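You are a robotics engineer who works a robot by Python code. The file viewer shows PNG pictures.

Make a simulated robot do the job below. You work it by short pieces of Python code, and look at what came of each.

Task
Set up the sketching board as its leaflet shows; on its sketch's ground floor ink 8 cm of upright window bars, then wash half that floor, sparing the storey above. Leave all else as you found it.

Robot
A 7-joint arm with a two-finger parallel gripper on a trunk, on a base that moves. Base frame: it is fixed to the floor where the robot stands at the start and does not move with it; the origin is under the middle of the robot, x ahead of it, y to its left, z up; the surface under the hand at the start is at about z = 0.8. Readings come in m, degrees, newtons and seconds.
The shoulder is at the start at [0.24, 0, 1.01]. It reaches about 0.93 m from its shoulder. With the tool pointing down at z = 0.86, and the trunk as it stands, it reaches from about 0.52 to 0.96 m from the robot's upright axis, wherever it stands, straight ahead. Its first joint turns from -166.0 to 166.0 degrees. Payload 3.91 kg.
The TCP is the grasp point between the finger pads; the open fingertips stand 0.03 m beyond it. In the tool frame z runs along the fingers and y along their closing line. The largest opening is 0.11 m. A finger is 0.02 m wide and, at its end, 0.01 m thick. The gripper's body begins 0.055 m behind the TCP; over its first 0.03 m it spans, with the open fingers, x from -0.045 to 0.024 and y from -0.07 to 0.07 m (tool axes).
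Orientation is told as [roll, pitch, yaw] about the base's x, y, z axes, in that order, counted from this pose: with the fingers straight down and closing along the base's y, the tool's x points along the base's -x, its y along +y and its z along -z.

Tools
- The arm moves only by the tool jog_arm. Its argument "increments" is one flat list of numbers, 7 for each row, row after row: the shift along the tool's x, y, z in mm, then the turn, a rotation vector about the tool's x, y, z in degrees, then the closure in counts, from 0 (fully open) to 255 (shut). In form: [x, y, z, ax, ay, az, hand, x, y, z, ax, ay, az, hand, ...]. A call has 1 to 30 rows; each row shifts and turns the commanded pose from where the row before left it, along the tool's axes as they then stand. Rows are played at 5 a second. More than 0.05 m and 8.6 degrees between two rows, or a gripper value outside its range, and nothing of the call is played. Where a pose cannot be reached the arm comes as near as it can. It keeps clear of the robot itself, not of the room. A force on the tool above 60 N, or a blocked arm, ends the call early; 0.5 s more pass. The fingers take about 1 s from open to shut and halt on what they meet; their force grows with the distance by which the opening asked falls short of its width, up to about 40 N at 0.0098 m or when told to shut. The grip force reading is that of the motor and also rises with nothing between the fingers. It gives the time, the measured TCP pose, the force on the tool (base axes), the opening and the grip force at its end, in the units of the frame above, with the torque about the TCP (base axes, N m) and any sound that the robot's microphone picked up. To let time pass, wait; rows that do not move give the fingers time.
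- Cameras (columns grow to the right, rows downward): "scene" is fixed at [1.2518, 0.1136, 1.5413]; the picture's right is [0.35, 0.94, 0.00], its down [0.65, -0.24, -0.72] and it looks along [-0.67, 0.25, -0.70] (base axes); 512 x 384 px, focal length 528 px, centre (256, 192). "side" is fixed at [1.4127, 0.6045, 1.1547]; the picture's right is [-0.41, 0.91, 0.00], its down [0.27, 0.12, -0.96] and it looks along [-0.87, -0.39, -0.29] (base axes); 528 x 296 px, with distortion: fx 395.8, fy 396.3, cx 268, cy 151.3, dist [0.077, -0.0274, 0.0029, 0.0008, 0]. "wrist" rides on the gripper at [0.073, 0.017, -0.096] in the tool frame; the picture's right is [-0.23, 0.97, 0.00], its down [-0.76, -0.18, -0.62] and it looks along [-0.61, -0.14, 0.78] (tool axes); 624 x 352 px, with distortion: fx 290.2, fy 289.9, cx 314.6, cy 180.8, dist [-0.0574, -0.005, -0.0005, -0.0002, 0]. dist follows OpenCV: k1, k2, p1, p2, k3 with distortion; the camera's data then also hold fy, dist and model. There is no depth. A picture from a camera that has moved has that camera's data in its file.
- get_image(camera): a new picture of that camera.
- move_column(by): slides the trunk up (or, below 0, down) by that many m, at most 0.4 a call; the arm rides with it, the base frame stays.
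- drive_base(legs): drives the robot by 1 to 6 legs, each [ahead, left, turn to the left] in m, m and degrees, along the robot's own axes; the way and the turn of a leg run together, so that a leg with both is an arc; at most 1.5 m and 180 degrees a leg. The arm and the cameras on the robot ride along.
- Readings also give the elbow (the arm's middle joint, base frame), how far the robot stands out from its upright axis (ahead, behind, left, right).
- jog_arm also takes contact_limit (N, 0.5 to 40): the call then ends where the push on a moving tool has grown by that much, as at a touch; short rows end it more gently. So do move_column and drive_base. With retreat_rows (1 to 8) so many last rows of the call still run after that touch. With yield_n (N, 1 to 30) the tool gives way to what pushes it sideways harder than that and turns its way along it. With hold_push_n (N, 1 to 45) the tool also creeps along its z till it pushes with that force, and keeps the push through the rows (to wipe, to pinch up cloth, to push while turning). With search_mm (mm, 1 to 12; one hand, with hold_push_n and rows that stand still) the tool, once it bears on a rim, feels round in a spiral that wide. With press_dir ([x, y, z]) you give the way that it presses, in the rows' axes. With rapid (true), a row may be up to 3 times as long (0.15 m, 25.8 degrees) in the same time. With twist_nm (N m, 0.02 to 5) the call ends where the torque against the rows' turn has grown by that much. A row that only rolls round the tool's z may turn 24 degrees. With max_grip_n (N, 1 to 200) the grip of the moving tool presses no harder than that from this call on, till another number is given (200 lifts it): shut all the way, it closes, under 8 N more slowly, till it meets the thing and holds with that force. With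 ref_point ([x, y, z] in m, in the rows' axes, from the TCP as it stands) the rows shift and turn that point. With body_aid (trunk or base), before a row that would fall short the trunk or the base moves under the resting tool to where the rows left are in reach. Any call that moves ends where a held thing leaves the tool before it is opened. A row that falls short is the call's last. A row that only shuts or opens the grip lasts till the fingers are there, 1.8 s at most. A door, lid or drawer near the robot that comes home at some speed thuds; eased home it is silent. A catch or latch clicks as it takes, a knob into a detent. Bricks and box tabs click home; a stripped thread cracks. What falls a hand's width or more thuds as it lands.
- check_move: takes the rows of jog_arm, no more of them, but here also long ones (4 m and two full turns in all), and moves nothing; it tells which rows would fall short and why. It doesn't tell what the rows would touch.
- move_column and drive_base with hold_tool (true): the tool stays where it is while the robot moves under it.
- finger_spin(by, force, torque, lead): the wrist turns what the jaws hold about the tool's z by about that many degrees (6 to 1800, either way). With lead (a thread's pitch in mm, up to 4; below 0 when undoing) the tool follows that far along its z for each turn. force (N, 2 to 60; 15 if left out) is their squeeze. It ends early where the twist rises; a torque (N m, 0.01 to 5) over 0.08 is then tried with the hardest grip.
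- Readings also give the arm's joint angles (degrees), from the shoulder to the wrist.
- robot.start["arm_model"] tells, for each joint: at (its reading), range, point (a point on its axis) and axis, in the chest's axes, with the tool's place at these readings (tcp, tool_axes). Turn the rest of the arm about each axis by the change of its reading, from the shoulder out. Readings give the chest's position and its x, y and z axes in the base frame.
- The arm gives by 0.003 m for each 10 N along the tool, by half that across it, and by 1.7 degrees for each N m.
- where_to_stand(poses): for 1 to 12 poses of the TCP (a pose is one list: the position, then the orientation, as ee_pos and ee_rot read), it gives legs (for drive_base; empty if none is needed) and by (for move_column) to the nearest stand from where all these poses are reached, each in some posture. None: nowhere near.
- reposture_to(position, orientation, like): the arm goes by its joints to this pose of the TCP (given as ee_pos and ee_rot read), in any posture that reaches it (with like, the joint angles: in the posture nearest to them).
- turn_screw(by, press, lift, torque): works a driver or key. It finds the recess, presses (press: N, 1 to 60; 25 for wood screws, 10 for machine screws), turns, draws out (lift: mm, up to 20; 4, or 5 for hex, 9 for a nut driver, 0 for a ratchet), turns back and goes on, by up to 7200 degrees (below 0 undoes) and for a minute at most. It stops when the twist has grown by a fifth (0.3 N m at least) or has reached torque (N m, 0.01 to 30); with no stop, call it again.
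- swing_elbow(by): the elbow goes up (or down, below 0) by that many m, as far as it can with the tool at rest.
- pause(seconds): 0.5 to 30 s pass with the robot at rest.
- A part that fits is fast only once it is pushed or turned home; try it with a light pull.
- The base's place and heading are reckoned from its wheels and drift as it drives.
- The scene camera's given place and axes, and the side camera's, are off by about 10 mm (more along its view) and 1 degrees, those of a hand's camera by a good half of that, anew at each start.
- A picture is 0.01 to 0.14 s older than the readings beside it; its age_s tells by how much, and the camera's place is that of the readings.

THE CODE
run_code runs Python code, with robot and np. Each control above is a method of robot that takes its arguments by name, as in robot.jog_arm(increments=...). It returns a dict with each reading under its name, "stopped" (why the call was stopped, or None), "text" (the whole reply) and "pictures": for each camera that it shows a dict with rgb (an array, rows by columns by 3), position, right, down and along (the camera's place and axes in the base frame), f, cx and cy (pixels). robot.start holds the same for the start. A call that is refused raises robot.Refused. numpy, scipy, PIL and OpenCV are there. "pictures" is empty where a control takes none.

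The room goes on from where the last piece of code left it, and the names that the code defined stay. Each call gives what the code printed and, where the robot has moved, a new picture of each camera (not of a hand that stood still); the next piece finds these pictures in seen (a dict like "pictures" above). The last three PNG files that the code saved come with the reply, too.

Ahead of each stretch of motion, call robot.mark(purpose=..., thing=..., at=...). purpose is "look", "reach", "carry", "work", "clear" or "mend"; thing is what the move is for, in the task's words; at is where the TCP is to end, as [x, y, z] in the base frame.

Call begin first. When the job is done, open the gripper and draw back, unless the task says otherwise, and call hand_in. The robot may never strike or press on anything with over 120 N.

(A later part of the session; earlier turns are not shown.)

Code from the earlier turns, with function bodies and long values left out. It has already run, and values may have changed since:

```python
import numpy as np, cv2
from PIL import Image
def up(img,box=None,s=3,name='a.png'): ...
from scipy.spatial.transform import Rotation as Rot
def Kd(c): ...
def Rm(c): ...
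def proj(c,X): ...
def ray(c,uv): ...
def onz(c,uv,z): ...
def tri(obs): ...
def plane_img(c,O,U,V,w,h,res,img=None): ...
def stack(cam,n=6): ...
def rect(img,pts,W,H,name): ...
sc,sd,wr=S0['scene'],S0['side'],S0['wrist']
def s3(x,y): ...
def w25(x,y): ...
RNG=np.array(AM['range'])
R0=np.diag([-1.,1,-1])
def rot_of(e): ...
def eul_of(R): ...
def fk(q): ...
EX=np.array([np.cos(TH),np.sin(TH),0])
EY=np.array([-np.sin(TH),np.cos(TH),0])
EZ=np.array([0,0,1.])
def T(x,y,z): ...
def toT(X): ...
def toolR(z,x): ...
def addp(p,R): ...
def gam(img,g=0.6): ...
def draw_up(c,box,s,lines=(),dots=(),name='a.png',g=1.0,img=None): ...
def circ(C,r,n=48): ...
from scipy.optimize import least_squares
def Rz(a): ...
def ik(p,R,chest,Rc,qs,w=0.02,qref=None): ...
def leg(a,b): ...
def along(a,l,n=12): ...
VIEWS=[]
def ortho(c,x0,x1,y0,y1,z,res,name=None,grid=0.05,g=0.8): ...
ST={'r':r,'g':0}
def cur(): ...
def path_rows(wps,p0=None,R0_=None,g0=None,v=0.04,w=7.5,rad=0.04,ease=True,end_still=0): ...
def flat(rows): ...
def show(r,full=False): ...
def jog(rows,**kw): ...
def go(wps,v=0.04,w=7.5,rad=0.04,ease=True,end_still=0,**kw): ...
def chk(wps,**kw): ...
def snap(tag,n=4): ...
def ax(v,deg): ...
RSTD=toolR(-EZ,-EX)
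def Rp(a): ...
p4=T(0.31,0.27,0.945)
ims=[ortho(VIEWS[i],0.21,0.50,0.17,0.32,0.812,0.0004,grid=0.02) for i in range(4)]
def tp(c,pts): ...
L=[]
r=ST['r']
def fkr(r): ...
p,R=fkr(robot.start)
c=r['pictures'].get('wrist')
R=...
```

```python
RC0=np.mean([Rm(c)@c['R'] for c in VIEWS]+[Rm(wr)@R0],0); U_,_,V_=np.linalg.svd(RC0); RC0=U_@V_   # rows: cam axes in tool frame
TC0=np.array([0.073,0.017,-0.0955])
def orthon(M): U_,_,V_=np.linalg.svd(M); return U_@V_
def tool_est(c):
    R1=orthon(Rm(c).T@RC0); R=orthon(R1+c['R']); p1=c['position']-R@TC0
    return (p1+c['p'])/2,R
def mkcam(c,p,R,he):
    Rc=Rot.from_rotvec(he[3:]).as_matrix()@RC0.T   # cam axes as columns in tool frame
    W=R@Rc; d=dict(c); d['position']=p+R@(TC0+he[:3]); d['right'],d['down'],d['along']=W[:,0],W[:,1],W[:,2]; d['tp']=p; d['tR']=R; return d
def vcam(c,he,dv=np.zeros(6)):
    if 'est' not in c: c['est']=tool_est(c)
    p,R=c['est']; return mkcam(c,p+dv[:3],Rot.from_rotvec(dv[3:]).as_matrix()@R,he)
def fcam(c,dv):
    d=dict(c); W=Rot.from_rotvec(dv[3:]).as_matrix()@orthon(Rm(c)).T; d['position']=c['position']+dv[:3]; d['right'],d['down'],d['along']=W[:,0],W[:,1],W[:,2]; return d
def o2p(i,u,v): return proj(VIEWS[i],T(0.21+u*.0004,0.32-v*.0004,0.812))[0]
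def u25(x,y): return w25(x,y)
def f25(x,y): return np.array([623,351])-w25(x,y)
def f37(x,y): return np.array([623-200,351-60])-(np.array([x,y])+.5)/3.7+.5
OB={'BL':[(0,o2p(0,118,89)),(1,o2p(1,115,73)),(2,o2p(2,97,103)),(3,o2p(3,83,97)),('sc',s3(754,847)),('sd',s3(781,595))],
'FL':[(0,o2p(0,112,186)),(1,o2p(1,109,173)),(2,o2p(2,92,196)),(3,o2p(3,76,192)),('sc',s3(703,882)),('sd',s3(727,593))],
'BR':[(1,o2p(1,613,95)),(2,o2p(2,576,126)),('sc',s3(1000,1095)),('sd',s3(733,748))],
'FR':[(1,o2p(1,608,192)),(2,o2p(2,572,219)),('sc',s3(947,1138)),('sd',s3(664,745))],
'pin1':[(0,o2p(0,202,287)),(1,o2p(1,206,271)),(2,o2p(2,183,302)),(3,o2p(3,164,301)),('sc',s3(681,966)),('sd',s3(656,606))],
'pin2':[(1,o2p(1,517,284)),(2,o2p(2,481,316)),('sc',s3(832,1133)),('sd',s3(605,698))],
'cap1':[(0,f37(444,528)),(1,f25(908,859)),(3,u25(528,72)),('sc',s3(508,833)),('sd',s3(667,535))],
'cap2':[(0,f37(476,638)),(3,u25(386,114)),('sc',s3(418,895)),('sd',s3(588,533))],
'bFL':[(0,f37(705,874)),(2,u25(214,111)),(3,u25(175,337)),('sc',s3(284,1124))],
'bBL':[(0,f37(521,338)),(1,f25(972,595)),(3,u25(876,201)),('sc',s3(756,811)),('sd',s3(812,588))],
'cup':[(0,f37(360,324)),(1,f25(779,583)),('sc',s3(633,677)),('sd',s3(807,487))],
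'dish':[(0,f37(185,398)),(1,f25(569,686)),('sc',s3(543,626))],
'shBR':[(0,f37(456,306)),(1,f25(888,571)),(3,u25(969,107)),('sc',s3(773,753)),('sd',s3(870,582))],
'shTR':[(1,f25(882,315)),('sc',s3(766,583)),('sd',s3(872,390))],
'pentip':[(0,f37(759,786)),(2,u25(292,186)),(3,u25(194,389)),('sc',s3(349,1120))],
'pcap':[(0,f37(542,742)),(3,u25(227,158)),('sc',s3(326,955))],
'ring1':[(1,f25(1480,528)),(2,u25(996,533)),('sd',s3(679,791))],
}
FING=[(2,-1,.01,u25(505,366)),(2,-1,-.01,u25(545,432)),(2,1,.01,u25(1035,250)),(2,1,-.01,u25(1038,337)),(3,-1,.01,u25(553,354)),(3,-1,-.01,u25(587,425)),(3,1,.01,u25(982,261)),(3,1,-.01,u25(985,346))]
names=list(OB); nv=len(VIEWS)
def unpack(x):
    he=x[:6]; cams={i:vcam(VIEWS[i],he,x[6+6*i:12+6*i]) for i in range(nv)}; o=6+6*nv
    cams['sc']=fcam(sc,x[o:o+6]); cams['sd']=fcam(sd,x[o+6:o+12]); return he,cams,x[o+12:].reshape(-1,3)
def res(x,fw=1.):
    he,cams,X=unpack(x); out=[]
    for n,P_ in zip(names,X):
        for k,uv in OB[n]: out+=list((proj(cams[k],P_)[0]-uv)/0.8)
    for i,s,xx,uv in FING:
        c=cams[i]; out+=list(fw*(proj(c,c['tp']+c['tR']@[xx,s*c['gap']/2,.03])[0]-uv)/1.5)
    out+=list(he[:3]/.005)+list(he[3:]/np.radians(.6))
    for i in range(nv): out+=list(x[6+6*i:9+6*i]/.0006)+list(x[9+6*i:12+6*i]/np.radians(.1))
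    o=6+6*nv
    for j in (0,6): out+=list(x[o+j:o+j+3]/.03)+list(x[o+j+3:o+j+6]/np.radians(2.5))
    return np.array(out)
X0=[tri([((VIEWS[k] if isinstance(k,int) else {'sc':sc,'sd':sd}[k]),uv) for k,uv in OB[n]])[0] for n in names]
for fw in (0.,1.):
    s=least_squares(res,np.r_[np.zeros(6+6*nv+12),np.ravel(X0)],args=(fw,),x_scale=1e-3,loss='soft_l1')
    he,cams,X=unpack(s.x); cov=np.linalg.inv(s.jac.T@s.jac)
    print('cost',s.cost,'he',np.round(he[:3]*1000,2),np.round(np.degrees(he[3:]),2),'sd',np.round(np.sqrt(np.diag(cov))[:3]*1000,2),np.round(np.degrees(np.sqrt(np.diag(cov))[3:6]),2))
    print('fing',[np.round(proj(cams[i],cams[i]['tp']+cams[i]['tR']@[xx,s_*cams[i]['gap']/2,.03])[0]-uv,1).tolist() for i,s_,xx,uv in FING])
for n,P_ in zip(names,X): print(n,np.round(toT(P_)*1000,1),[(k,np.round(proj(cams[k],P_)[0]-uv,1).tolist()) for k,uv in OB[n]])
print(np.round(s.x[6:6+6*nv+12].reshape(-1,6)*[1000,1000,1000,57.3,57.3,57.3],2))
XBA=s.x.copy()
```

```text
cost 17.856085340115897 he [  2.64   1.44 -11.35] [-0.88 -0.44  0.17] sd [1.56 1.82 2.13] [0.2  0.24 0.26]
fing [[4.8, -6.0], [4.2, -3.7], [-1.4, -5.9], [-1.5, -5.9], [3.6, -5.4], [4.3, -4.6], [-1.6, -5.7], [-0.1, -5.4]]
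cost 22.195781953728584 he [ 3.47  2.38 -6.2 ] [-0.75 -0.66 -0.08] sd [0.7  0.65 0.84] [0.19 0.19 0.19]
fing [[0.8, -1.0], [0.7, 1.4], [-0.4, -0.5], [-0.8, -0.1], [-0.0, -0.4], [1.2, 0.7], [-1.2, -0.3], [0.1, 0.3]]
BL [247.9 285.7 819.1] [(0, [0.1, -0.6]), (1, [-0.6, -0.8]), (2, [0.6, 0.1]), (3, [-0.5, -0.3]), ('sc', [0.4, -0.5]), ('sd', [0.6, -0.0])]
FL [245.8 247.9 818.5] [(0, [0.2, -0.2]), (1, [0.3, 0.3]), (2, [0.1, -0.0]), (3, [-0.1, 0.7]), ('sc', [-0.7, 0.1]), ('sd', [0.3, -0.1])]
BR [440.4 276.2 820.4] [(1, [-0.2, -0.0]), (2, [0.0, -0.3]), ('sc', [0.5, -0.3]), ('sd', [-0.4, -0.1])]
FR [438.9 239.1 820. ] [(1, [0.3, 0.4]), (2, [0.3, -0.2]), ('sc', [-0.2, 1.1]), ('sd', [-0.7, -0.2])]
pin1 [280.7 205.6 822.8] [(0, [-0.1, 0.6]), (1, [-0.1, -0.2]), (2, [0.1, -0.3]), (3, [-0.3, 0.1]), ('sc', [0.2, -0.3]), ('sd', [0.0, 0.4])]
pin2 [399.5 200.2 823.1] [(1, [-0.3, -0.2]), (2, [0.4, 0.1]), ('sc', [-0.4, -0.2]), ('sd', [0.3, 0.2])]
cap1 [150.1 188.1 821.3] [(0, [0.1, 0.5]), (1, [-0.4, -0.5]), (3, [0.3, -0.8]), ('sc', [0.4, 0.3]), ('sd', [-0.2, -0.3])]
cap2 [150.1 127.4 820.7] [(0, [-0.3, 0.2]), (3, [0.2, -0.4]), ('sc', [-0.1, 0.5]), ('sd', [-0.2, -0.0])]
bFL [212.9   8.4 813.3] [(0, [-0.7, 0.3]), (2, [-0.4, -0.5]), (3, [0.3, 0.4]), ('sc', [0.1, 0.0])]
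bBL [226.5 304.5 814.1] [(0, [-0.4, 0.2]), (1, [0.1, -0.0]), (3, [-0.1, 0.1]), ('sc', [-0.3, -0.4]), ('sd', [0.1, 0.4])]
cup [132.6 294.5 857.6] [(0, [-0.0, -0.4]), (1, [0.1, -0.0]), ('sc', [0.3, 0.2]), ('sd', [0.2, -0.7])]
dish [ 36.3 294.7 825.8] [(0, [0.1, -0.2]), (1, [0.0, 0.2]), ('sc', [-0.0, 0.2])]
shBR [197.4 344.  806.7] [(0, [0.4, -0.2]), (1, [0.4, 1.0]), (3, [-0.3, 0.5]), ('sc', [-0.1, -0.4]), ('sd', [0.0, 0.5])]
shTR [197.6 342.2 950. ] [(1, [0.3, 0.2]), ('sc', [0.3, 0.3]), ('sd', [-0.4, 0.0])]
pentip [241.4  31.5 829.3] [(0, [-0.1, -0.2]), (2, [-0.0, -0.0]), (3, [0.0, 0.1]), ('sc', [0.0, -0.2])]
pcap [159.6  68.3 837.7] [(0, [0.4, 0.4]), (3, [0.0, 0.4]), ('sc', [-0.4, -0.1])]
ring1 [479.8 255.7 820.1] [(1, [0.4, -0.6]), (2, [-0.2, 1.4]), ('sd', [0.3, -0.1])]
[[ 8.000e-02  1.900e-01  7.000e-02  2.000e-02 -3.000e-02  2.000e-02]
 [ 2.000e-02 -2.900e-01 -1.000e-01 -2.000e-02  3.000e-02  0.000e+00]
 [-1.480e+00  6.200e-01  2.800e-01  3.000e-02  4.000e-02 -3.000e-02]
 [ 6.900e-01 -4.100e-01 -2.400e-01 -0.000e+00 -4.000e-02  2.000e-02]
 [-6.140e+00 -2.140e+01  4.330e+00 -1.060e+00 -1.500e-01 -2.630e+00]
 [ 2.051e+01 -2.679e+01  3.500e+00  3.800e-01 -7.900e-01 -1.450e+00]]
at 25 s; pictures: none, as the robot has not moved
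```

```python
he,cams,X=unpack(XBA); PT=dict(zip(names,X))
d=PT['pin2']-PT['pin1']; d2=PT['BR']+PT['FR']-PT['BL']-PT['FL']; print(np.degrees(np.arctan2(d[1],d[0])),np.degrees(np.arctan2(d2[1],d2[0])))
# table frame anew: along the board, origin so that pin1 is (0.280,0.205)
TH=np.arctan2(d2[1],d2[0]); EX=np.array([np.cos(TH),np.sin(TH),0]); EY=np.array([-np.sin(TH),np.cos(TH),0]); TO=PT['pin1']*[1,1,0]-0.280*EX-0.205*EY
RSTD=toolR(-EZ,-EX)
for n in names: print(n,np.round(toT(PT[n])*1000,1))
ims=[ortho(cams[i],0.21,0.66,0.0,0.32,0.817,0.0006,grid=0.02) for i in (0,1,2,'sd')]
Image.fromarray(np.vstack([np.hstack(ims[:2]),np.hstack(ims[2:])])).save('a.png')
im=plane_img(cams[1],T(-0.02,toT(PT['shTR'])[1],0.965),EX,-EZ,0.24,0.17,0.00016); Image.fromarray(gam(im,.9)).save('b.png')
def sim(poses,q=None,ez=None,pr=True,step=1):
    r=ST['r']; q=np.array(r['joint angles']) if q is None else q; Rc=np.array(r['chest axes']).T; ch=np.array(r['chest position'])
    for i,(p,R) in enumerate(poses):
        q,e=ik(p,R,ch,Rc,q)
        if pr and (i%step==0 or i==len(poses)-1): pts=fk(q)[2]; print(i,np.round(q).astype(int),round(e,1),'el',np.round(toT(ch+Rc@pts[3]),2),'wr',np.round(toT(ch+Rc@pts[5]),2))
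    return q
Rg=Rp(78)
Rl=ax(EY,-19)@ax(EX,-90)@Rg
print(np.round(np.array([EX,EY,EZ])@Rl,2))
_,ps=path_rows([(T(0.25,0.338,0.925),Rg),(T(0.205,0.338,0.915),Rg),(T(0.205,0.338,0.96),Rg),(T(0.44,0.25,1.0),ax(EX,-50)@Rg),(T(0.44,0.18,0.885),Rl)])
sim(ps,step=3)
```

```text
16.035292120974795 15.89266892664816
BL [243.5 283.5 819.1]
FL [243.1 245.7 818.5]
BR [436.1 283.2 820.4]
FR [436.4 246.  820. ]
pin1 [280.  205.  822.8]
pin2 [398.9 205.3 823.1]
cap1 [150.3 181.4 821.3]
cap2 [153.2 120.8 820.7]
bFL [221.6   4.8 813.3]
bBL [221.1 301.2 814.1]
cup [127.9 286.9 857.6]
dish [ 31.7 282.5 825.8]
shBR [190.2 339.4 806.7]
shTR [190.6 337.6 950. ]
pentip [249.   29.3 829.3]
pcap [165.5  62.2 837.7]
ring1 [476.5 264.5 820.1]
[[-0.2   0.33 -0.92]
 [ 0.98 -0.   -0.21]
 [-0.07 -0.95 -0.32]]
0 [ 54  68 -73  91 -75  82 -57] 0.0 el [ 0.6  -0.03  1.  ] wr [0.44 0.28 1.09]
3 [ 48  58 -66  79 -66  77 -69] 0.0 el [ 0.56 -0.02  0.95] wr [0.45 0.32 1.01]
6 [ 39  54 -62  72 -60  71 -74] 0.0 el [ 0.52 -0.    0.93] wr [0.41 0.34 0.97]
9 [ 48  57 -63  77 -54  79 -56] 0.0 el [ 0.56 -0.02  0.94] wr [0.48 0.32 1.01]
12 [ 59  60 -64  75 -46  92 -37] 0.0 el [ 0.61 -0.06  0.96] wr [0.59 0.3  1.02]
15 [ 67  61 -70  77 -43  97 -19] 0.0 el [ 0.64 -0.09  0.96] wr [0.64 0.27 1.01]
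18 [ 73  61 -80  82 -46  95  -3] 0.0 el [ 0.65 -0.13  0.96] wr [0.63 0.23 0.97]
20 [ 76  61 -84  84 -48  94   5] 0.0 el [ 0.65 -0.14  0.96] wr [0.63 0.22 0.95]
at 25 s; pictures: a.png, b.png
```

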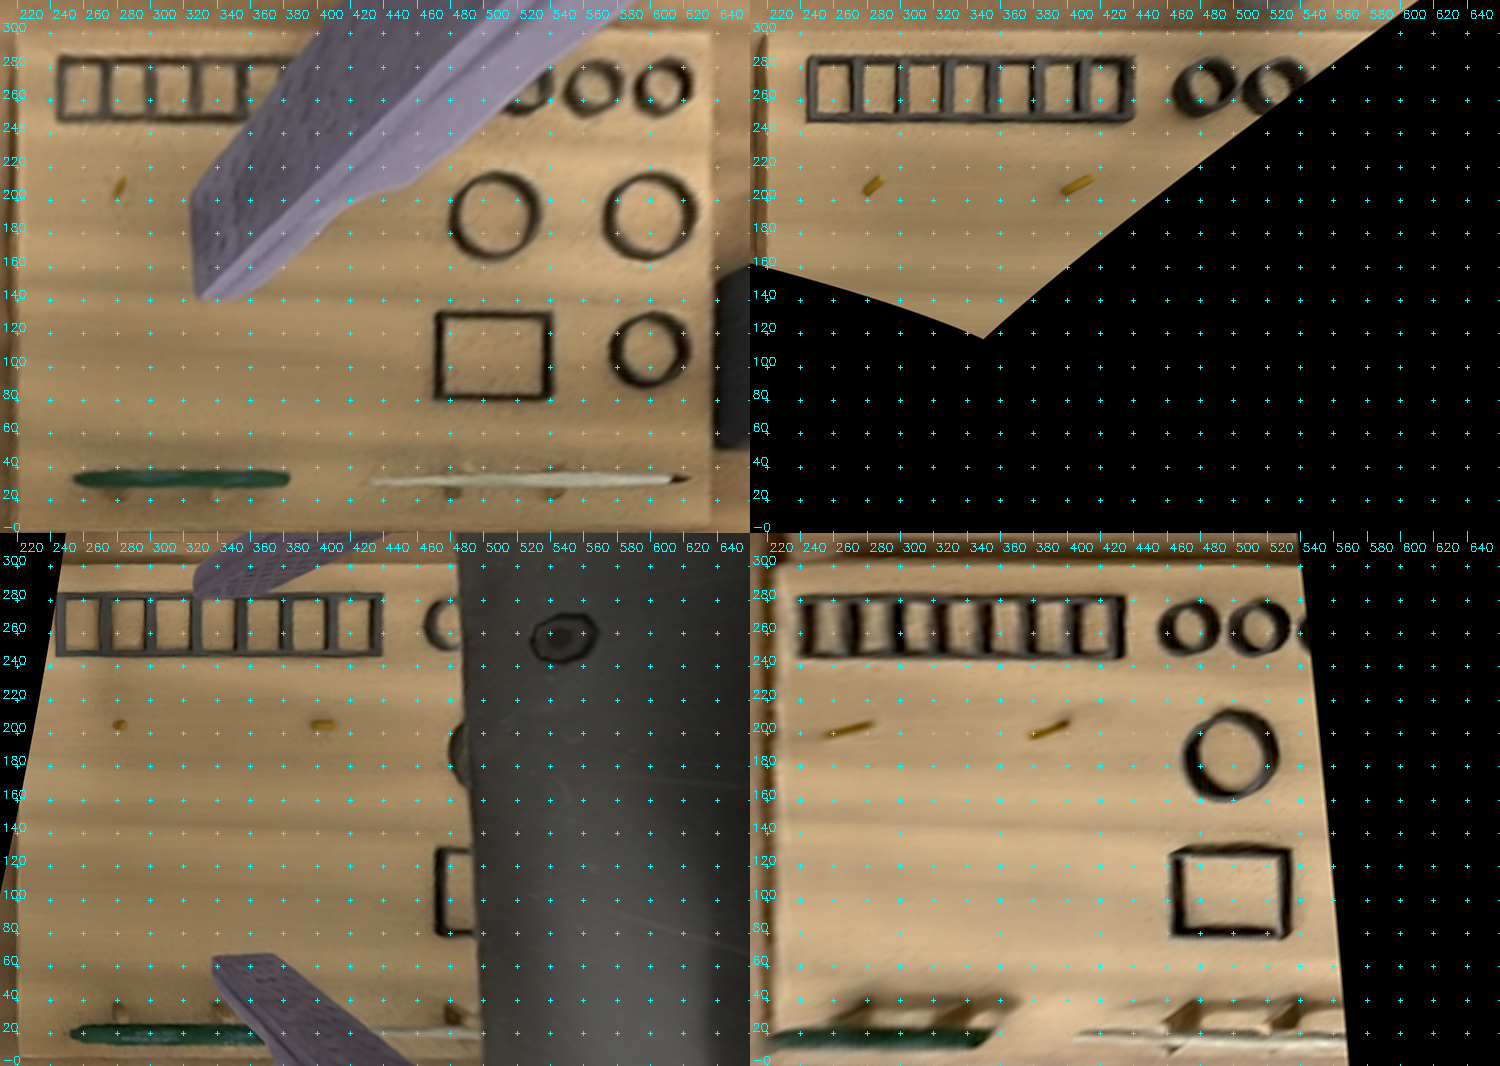

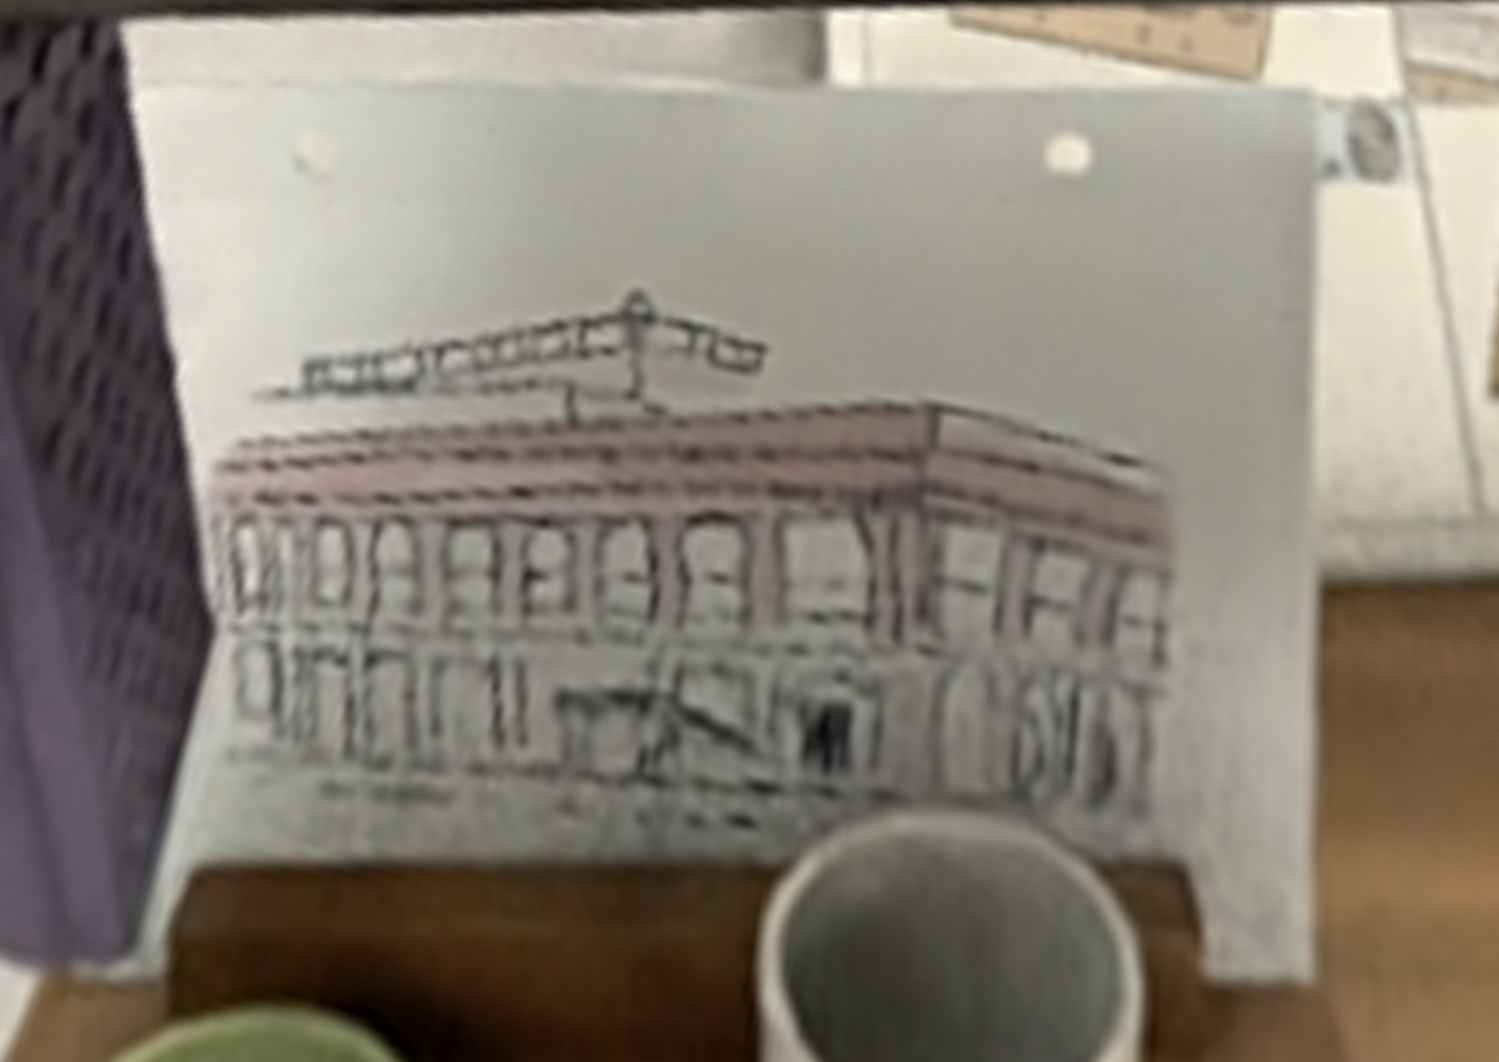

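```python
def ik_el(p,R,ez,qs):
    r=ST['r']; Rc=np.array(r['chest axes']).T; ch=np.array(r['chest position'])
    pc=Rc.T@(p-ch); Rl_=Rc.T@R
    def f(q):
        a,B,pts,_=fk(q); return np.r_[(a-pc)*1000,Rot.from_matrix(B@Rl_.T).as_rotvec()*300,(pts[3][2]+ch[2]-ez)*100]
    s=least_squares(f,qs,bounds=(RNG[:,0],RNG[:,1])); return s.x
qq=ik_el(*cur(),1.19,np.array(ST['r']['joint angles'])); print(np.round(qq))
sim(ps,q=qq,step=3)
draw_up(cams[0],(0,0,312,176),4,[(np.array([T(.65,-.14,0),T(.65,-.14,.96)]),(0,255,255))],name='a.png',g=.7)
draw_up(cams[2],(0,0,312,352),3,[(np.array([T(.65,-.14,0),T(.65,-.14,.96)]),(0,255,255))],name='b.png',g=.7)
```

```text
[  55.  102. -105.   93.  -39.   56.  -73.]
0 [  55   99 -104   91  -38   56  -75] 0.0 el [ 0.62 -0.02  1.17] wr [0.44 0.28 1.09]
3 [ 51  82 -97  79 -29  59 -86] 0.0 el [ 0.61 -0.    1.07] wr [0.45 0.32 1.01]
6 [ 44  74 -92  72 -25  58 -91] 0.0 el [0.57 0.02 1.02] wr [0.41 0.34 0.97]
9 [ 53  80 -94  77 -19  66 -75] 0.0 el [ 0.61 -0.01  1.06] wr [0.48 0.32 1.01]
12 [ 62  85 -99  75 -11  80 -59] 0.0 el [ 0.65 -0.05  1.09] wr [0.59 0.3  1.02]
15 [  68   88 -106   77   -8   85  -44] 0.0 el [ 0.67 -0.08  1.1 ] wr [0.64 0.27 1.01]
18 [  69   91 -115   82   -9   81  -30] 0.0 el [ 0.68 -0.09  1.12] wr [0.63 0.23 0.97]
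20 [  69   93 -120   84   -9   79  -23] 0.0 el [ 0.68 -0.09  1.12] wr [0.63 0.22 0.95]
at 25 s; pictures: a.png, b.png
```

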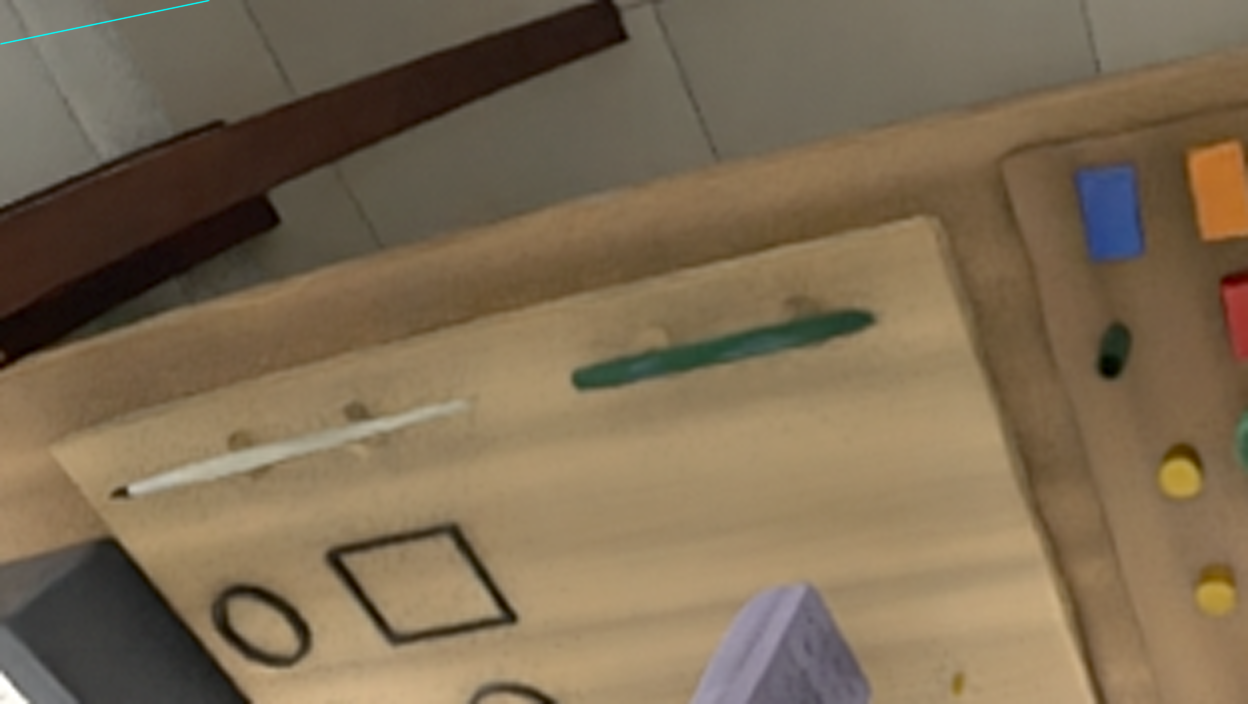

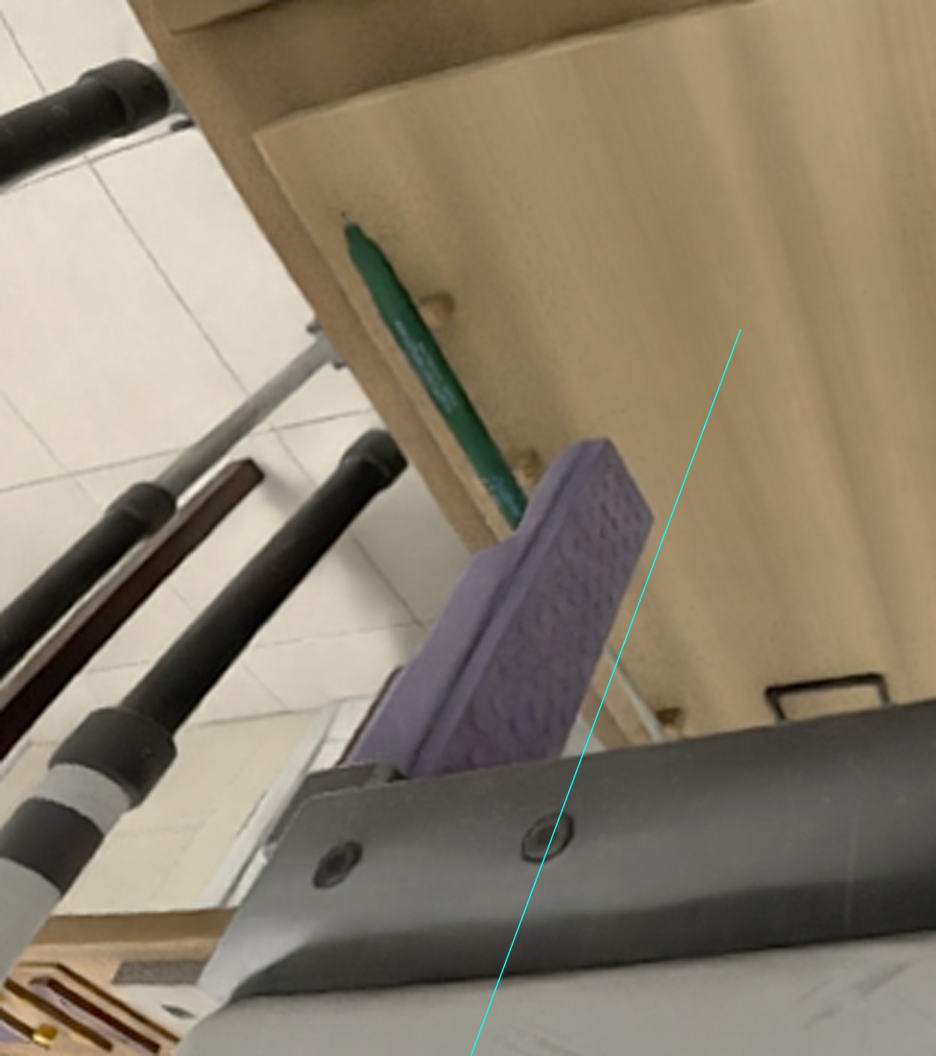

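```python
robot.mark(purpose='reach',thing='sketch sheet',at=list(T(0.195,0.338,0.909)))
r=robot.swing_elbow(by=0.17); ST['r']=r; show(r)
Rg=Rp(78); pg=T(0.1948,0.338,0.909)
r=go([(pg-0.05*Rg[:,2],Rg,165)]); c=snap('pre')
up(gam(c['rgb'],.9),None,2.5,'a.png')
```

```text
t 26.2 T [304.3 271.8 944.6] z [-0.644 -0.027 -0.765] x [-0.764 -0.044  0.644] F [-0.4, -0.2, 0.4] gap 0.0839 gf 0.1 q [  56   99 -102   93  -43   58  -70] el [ 0.62 -0.02  1.18]  
t 28.1 T [245.6 337.2 920. ] z [-0.978  0.003 -0.21 ] x [-0.21   0.004  0.978] F [0.3, 0.4, 0.5] gap 0.0391 gf 0.0 q [ 47  71 -90  70 -28  62 -90] el [0.58 0.   1.01]  
    joints allow a turn about the tool's z of: [300.0, -90.0]
at 28 s; pictures: scene, wrist, side, a.png
```

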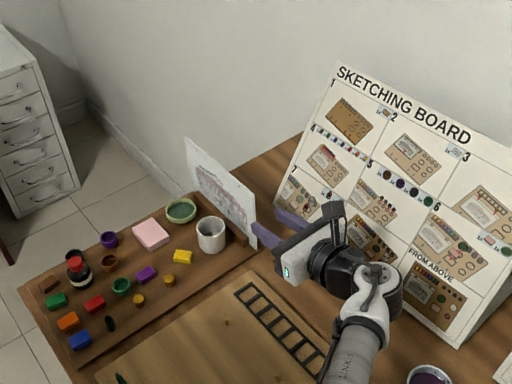

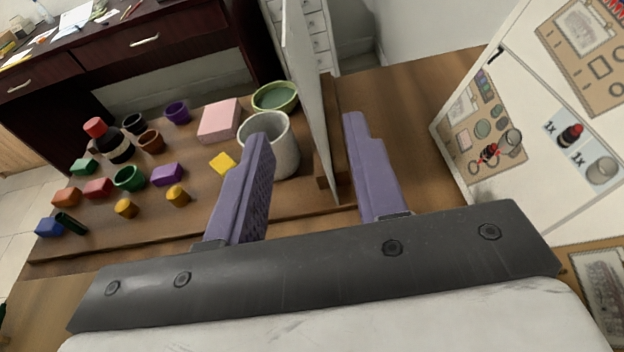

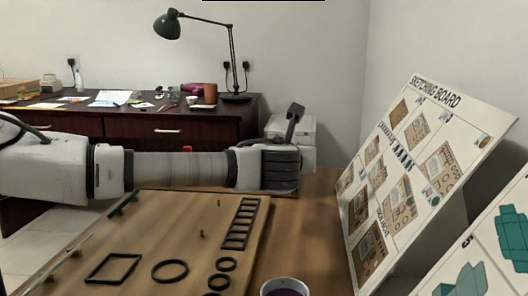

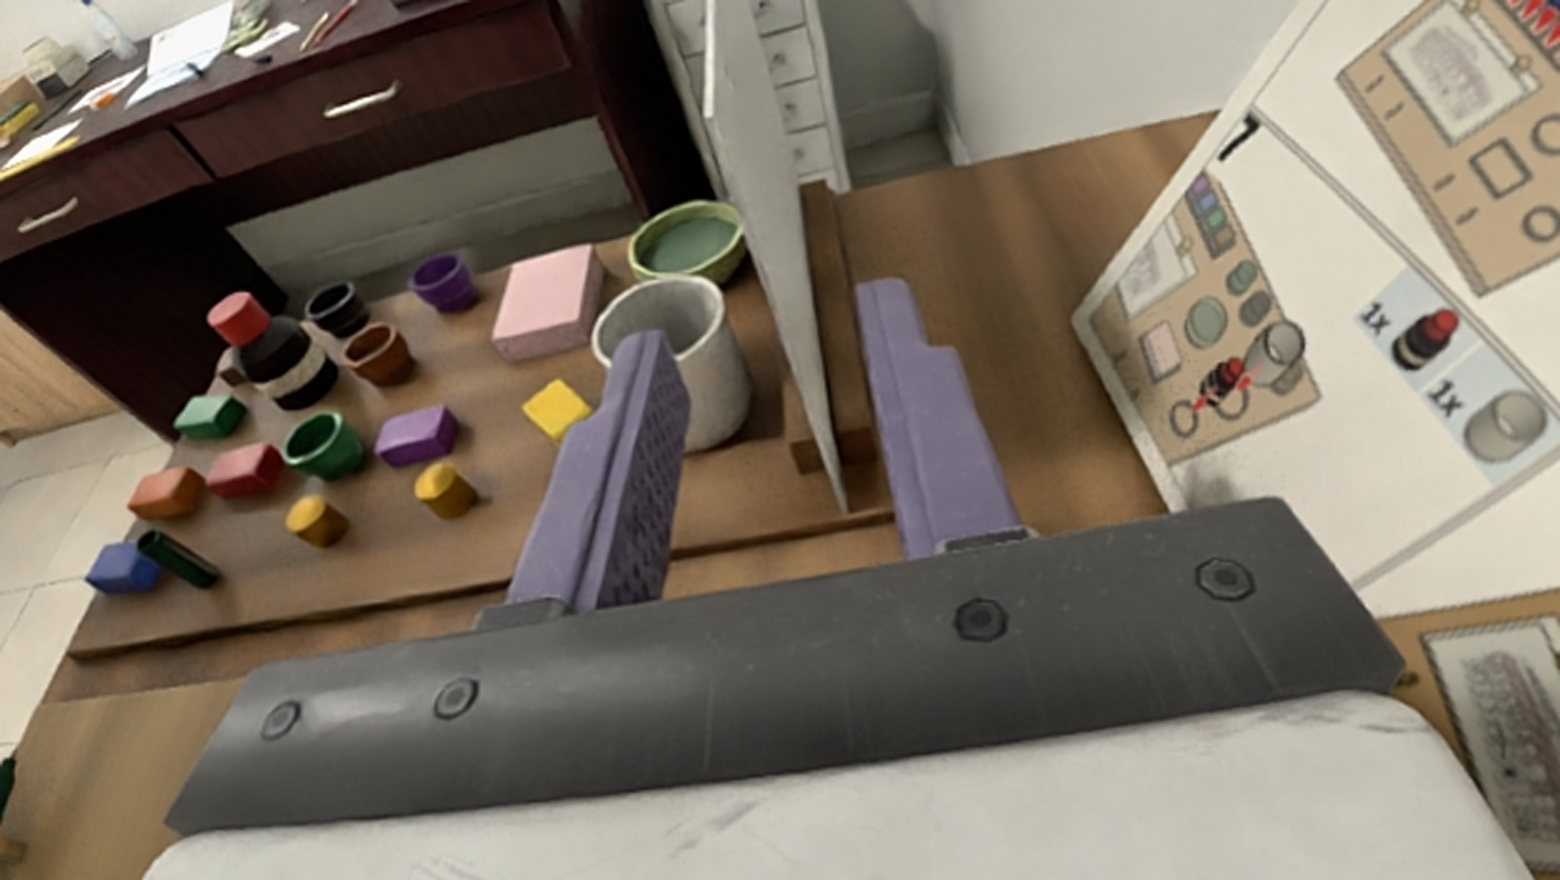

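```python
def zoom(c,box,s,name=None,g=.8,lines=(),dots=(),tick=10):
    im=draw_up(c,box,s,lines,dots,None,g)
    for x in range(int(np.ceil(box[0]/tick))*tick,box[2],tick):
        u=int(round((x-box[0]+.5)*s-.5)); cv2.line(im,(u,0),(u,6),(0,255,255),1); cv2.putText(im,str(x),(u-10,17),0,.35,(0,255,255))
    for y in range(int(np.ceil(box[1]/tick))*tick,box[3],tick):
        v=int(round((y-box[1]+.5)*s-.5)); cv2.line(im,(0,v),(6,v),(0,255,255),1); cv2.putText(im,str(y),(8,v+3),0,.35,(0,255,255))
    if name: Image.fromarray(im).save(name)
    return im
def zp(box,s,x,y): return np.array([box[0]+(x+.5)/s-.5,box[1]+(y+.5)/s-.5])
c=vcam(VIEWS[4],he)
zoom(c,(220,0,400,220),6,'a.png',dots=[(np.array([PT[k] for k in ('shBR','shTR','cup','dish')]),(255,0,0))])
zoom(c,(20,85,260,250),6,'b.png',dots=[(np.array([PT[k] for k in ('cap1','cap2','pcap')]),(255,0,0))])
zoom(cams[0],(240,10,420,230),6,'c.png')
```

```text
at 28 s; pictures: a.png, b.png, c.png
```

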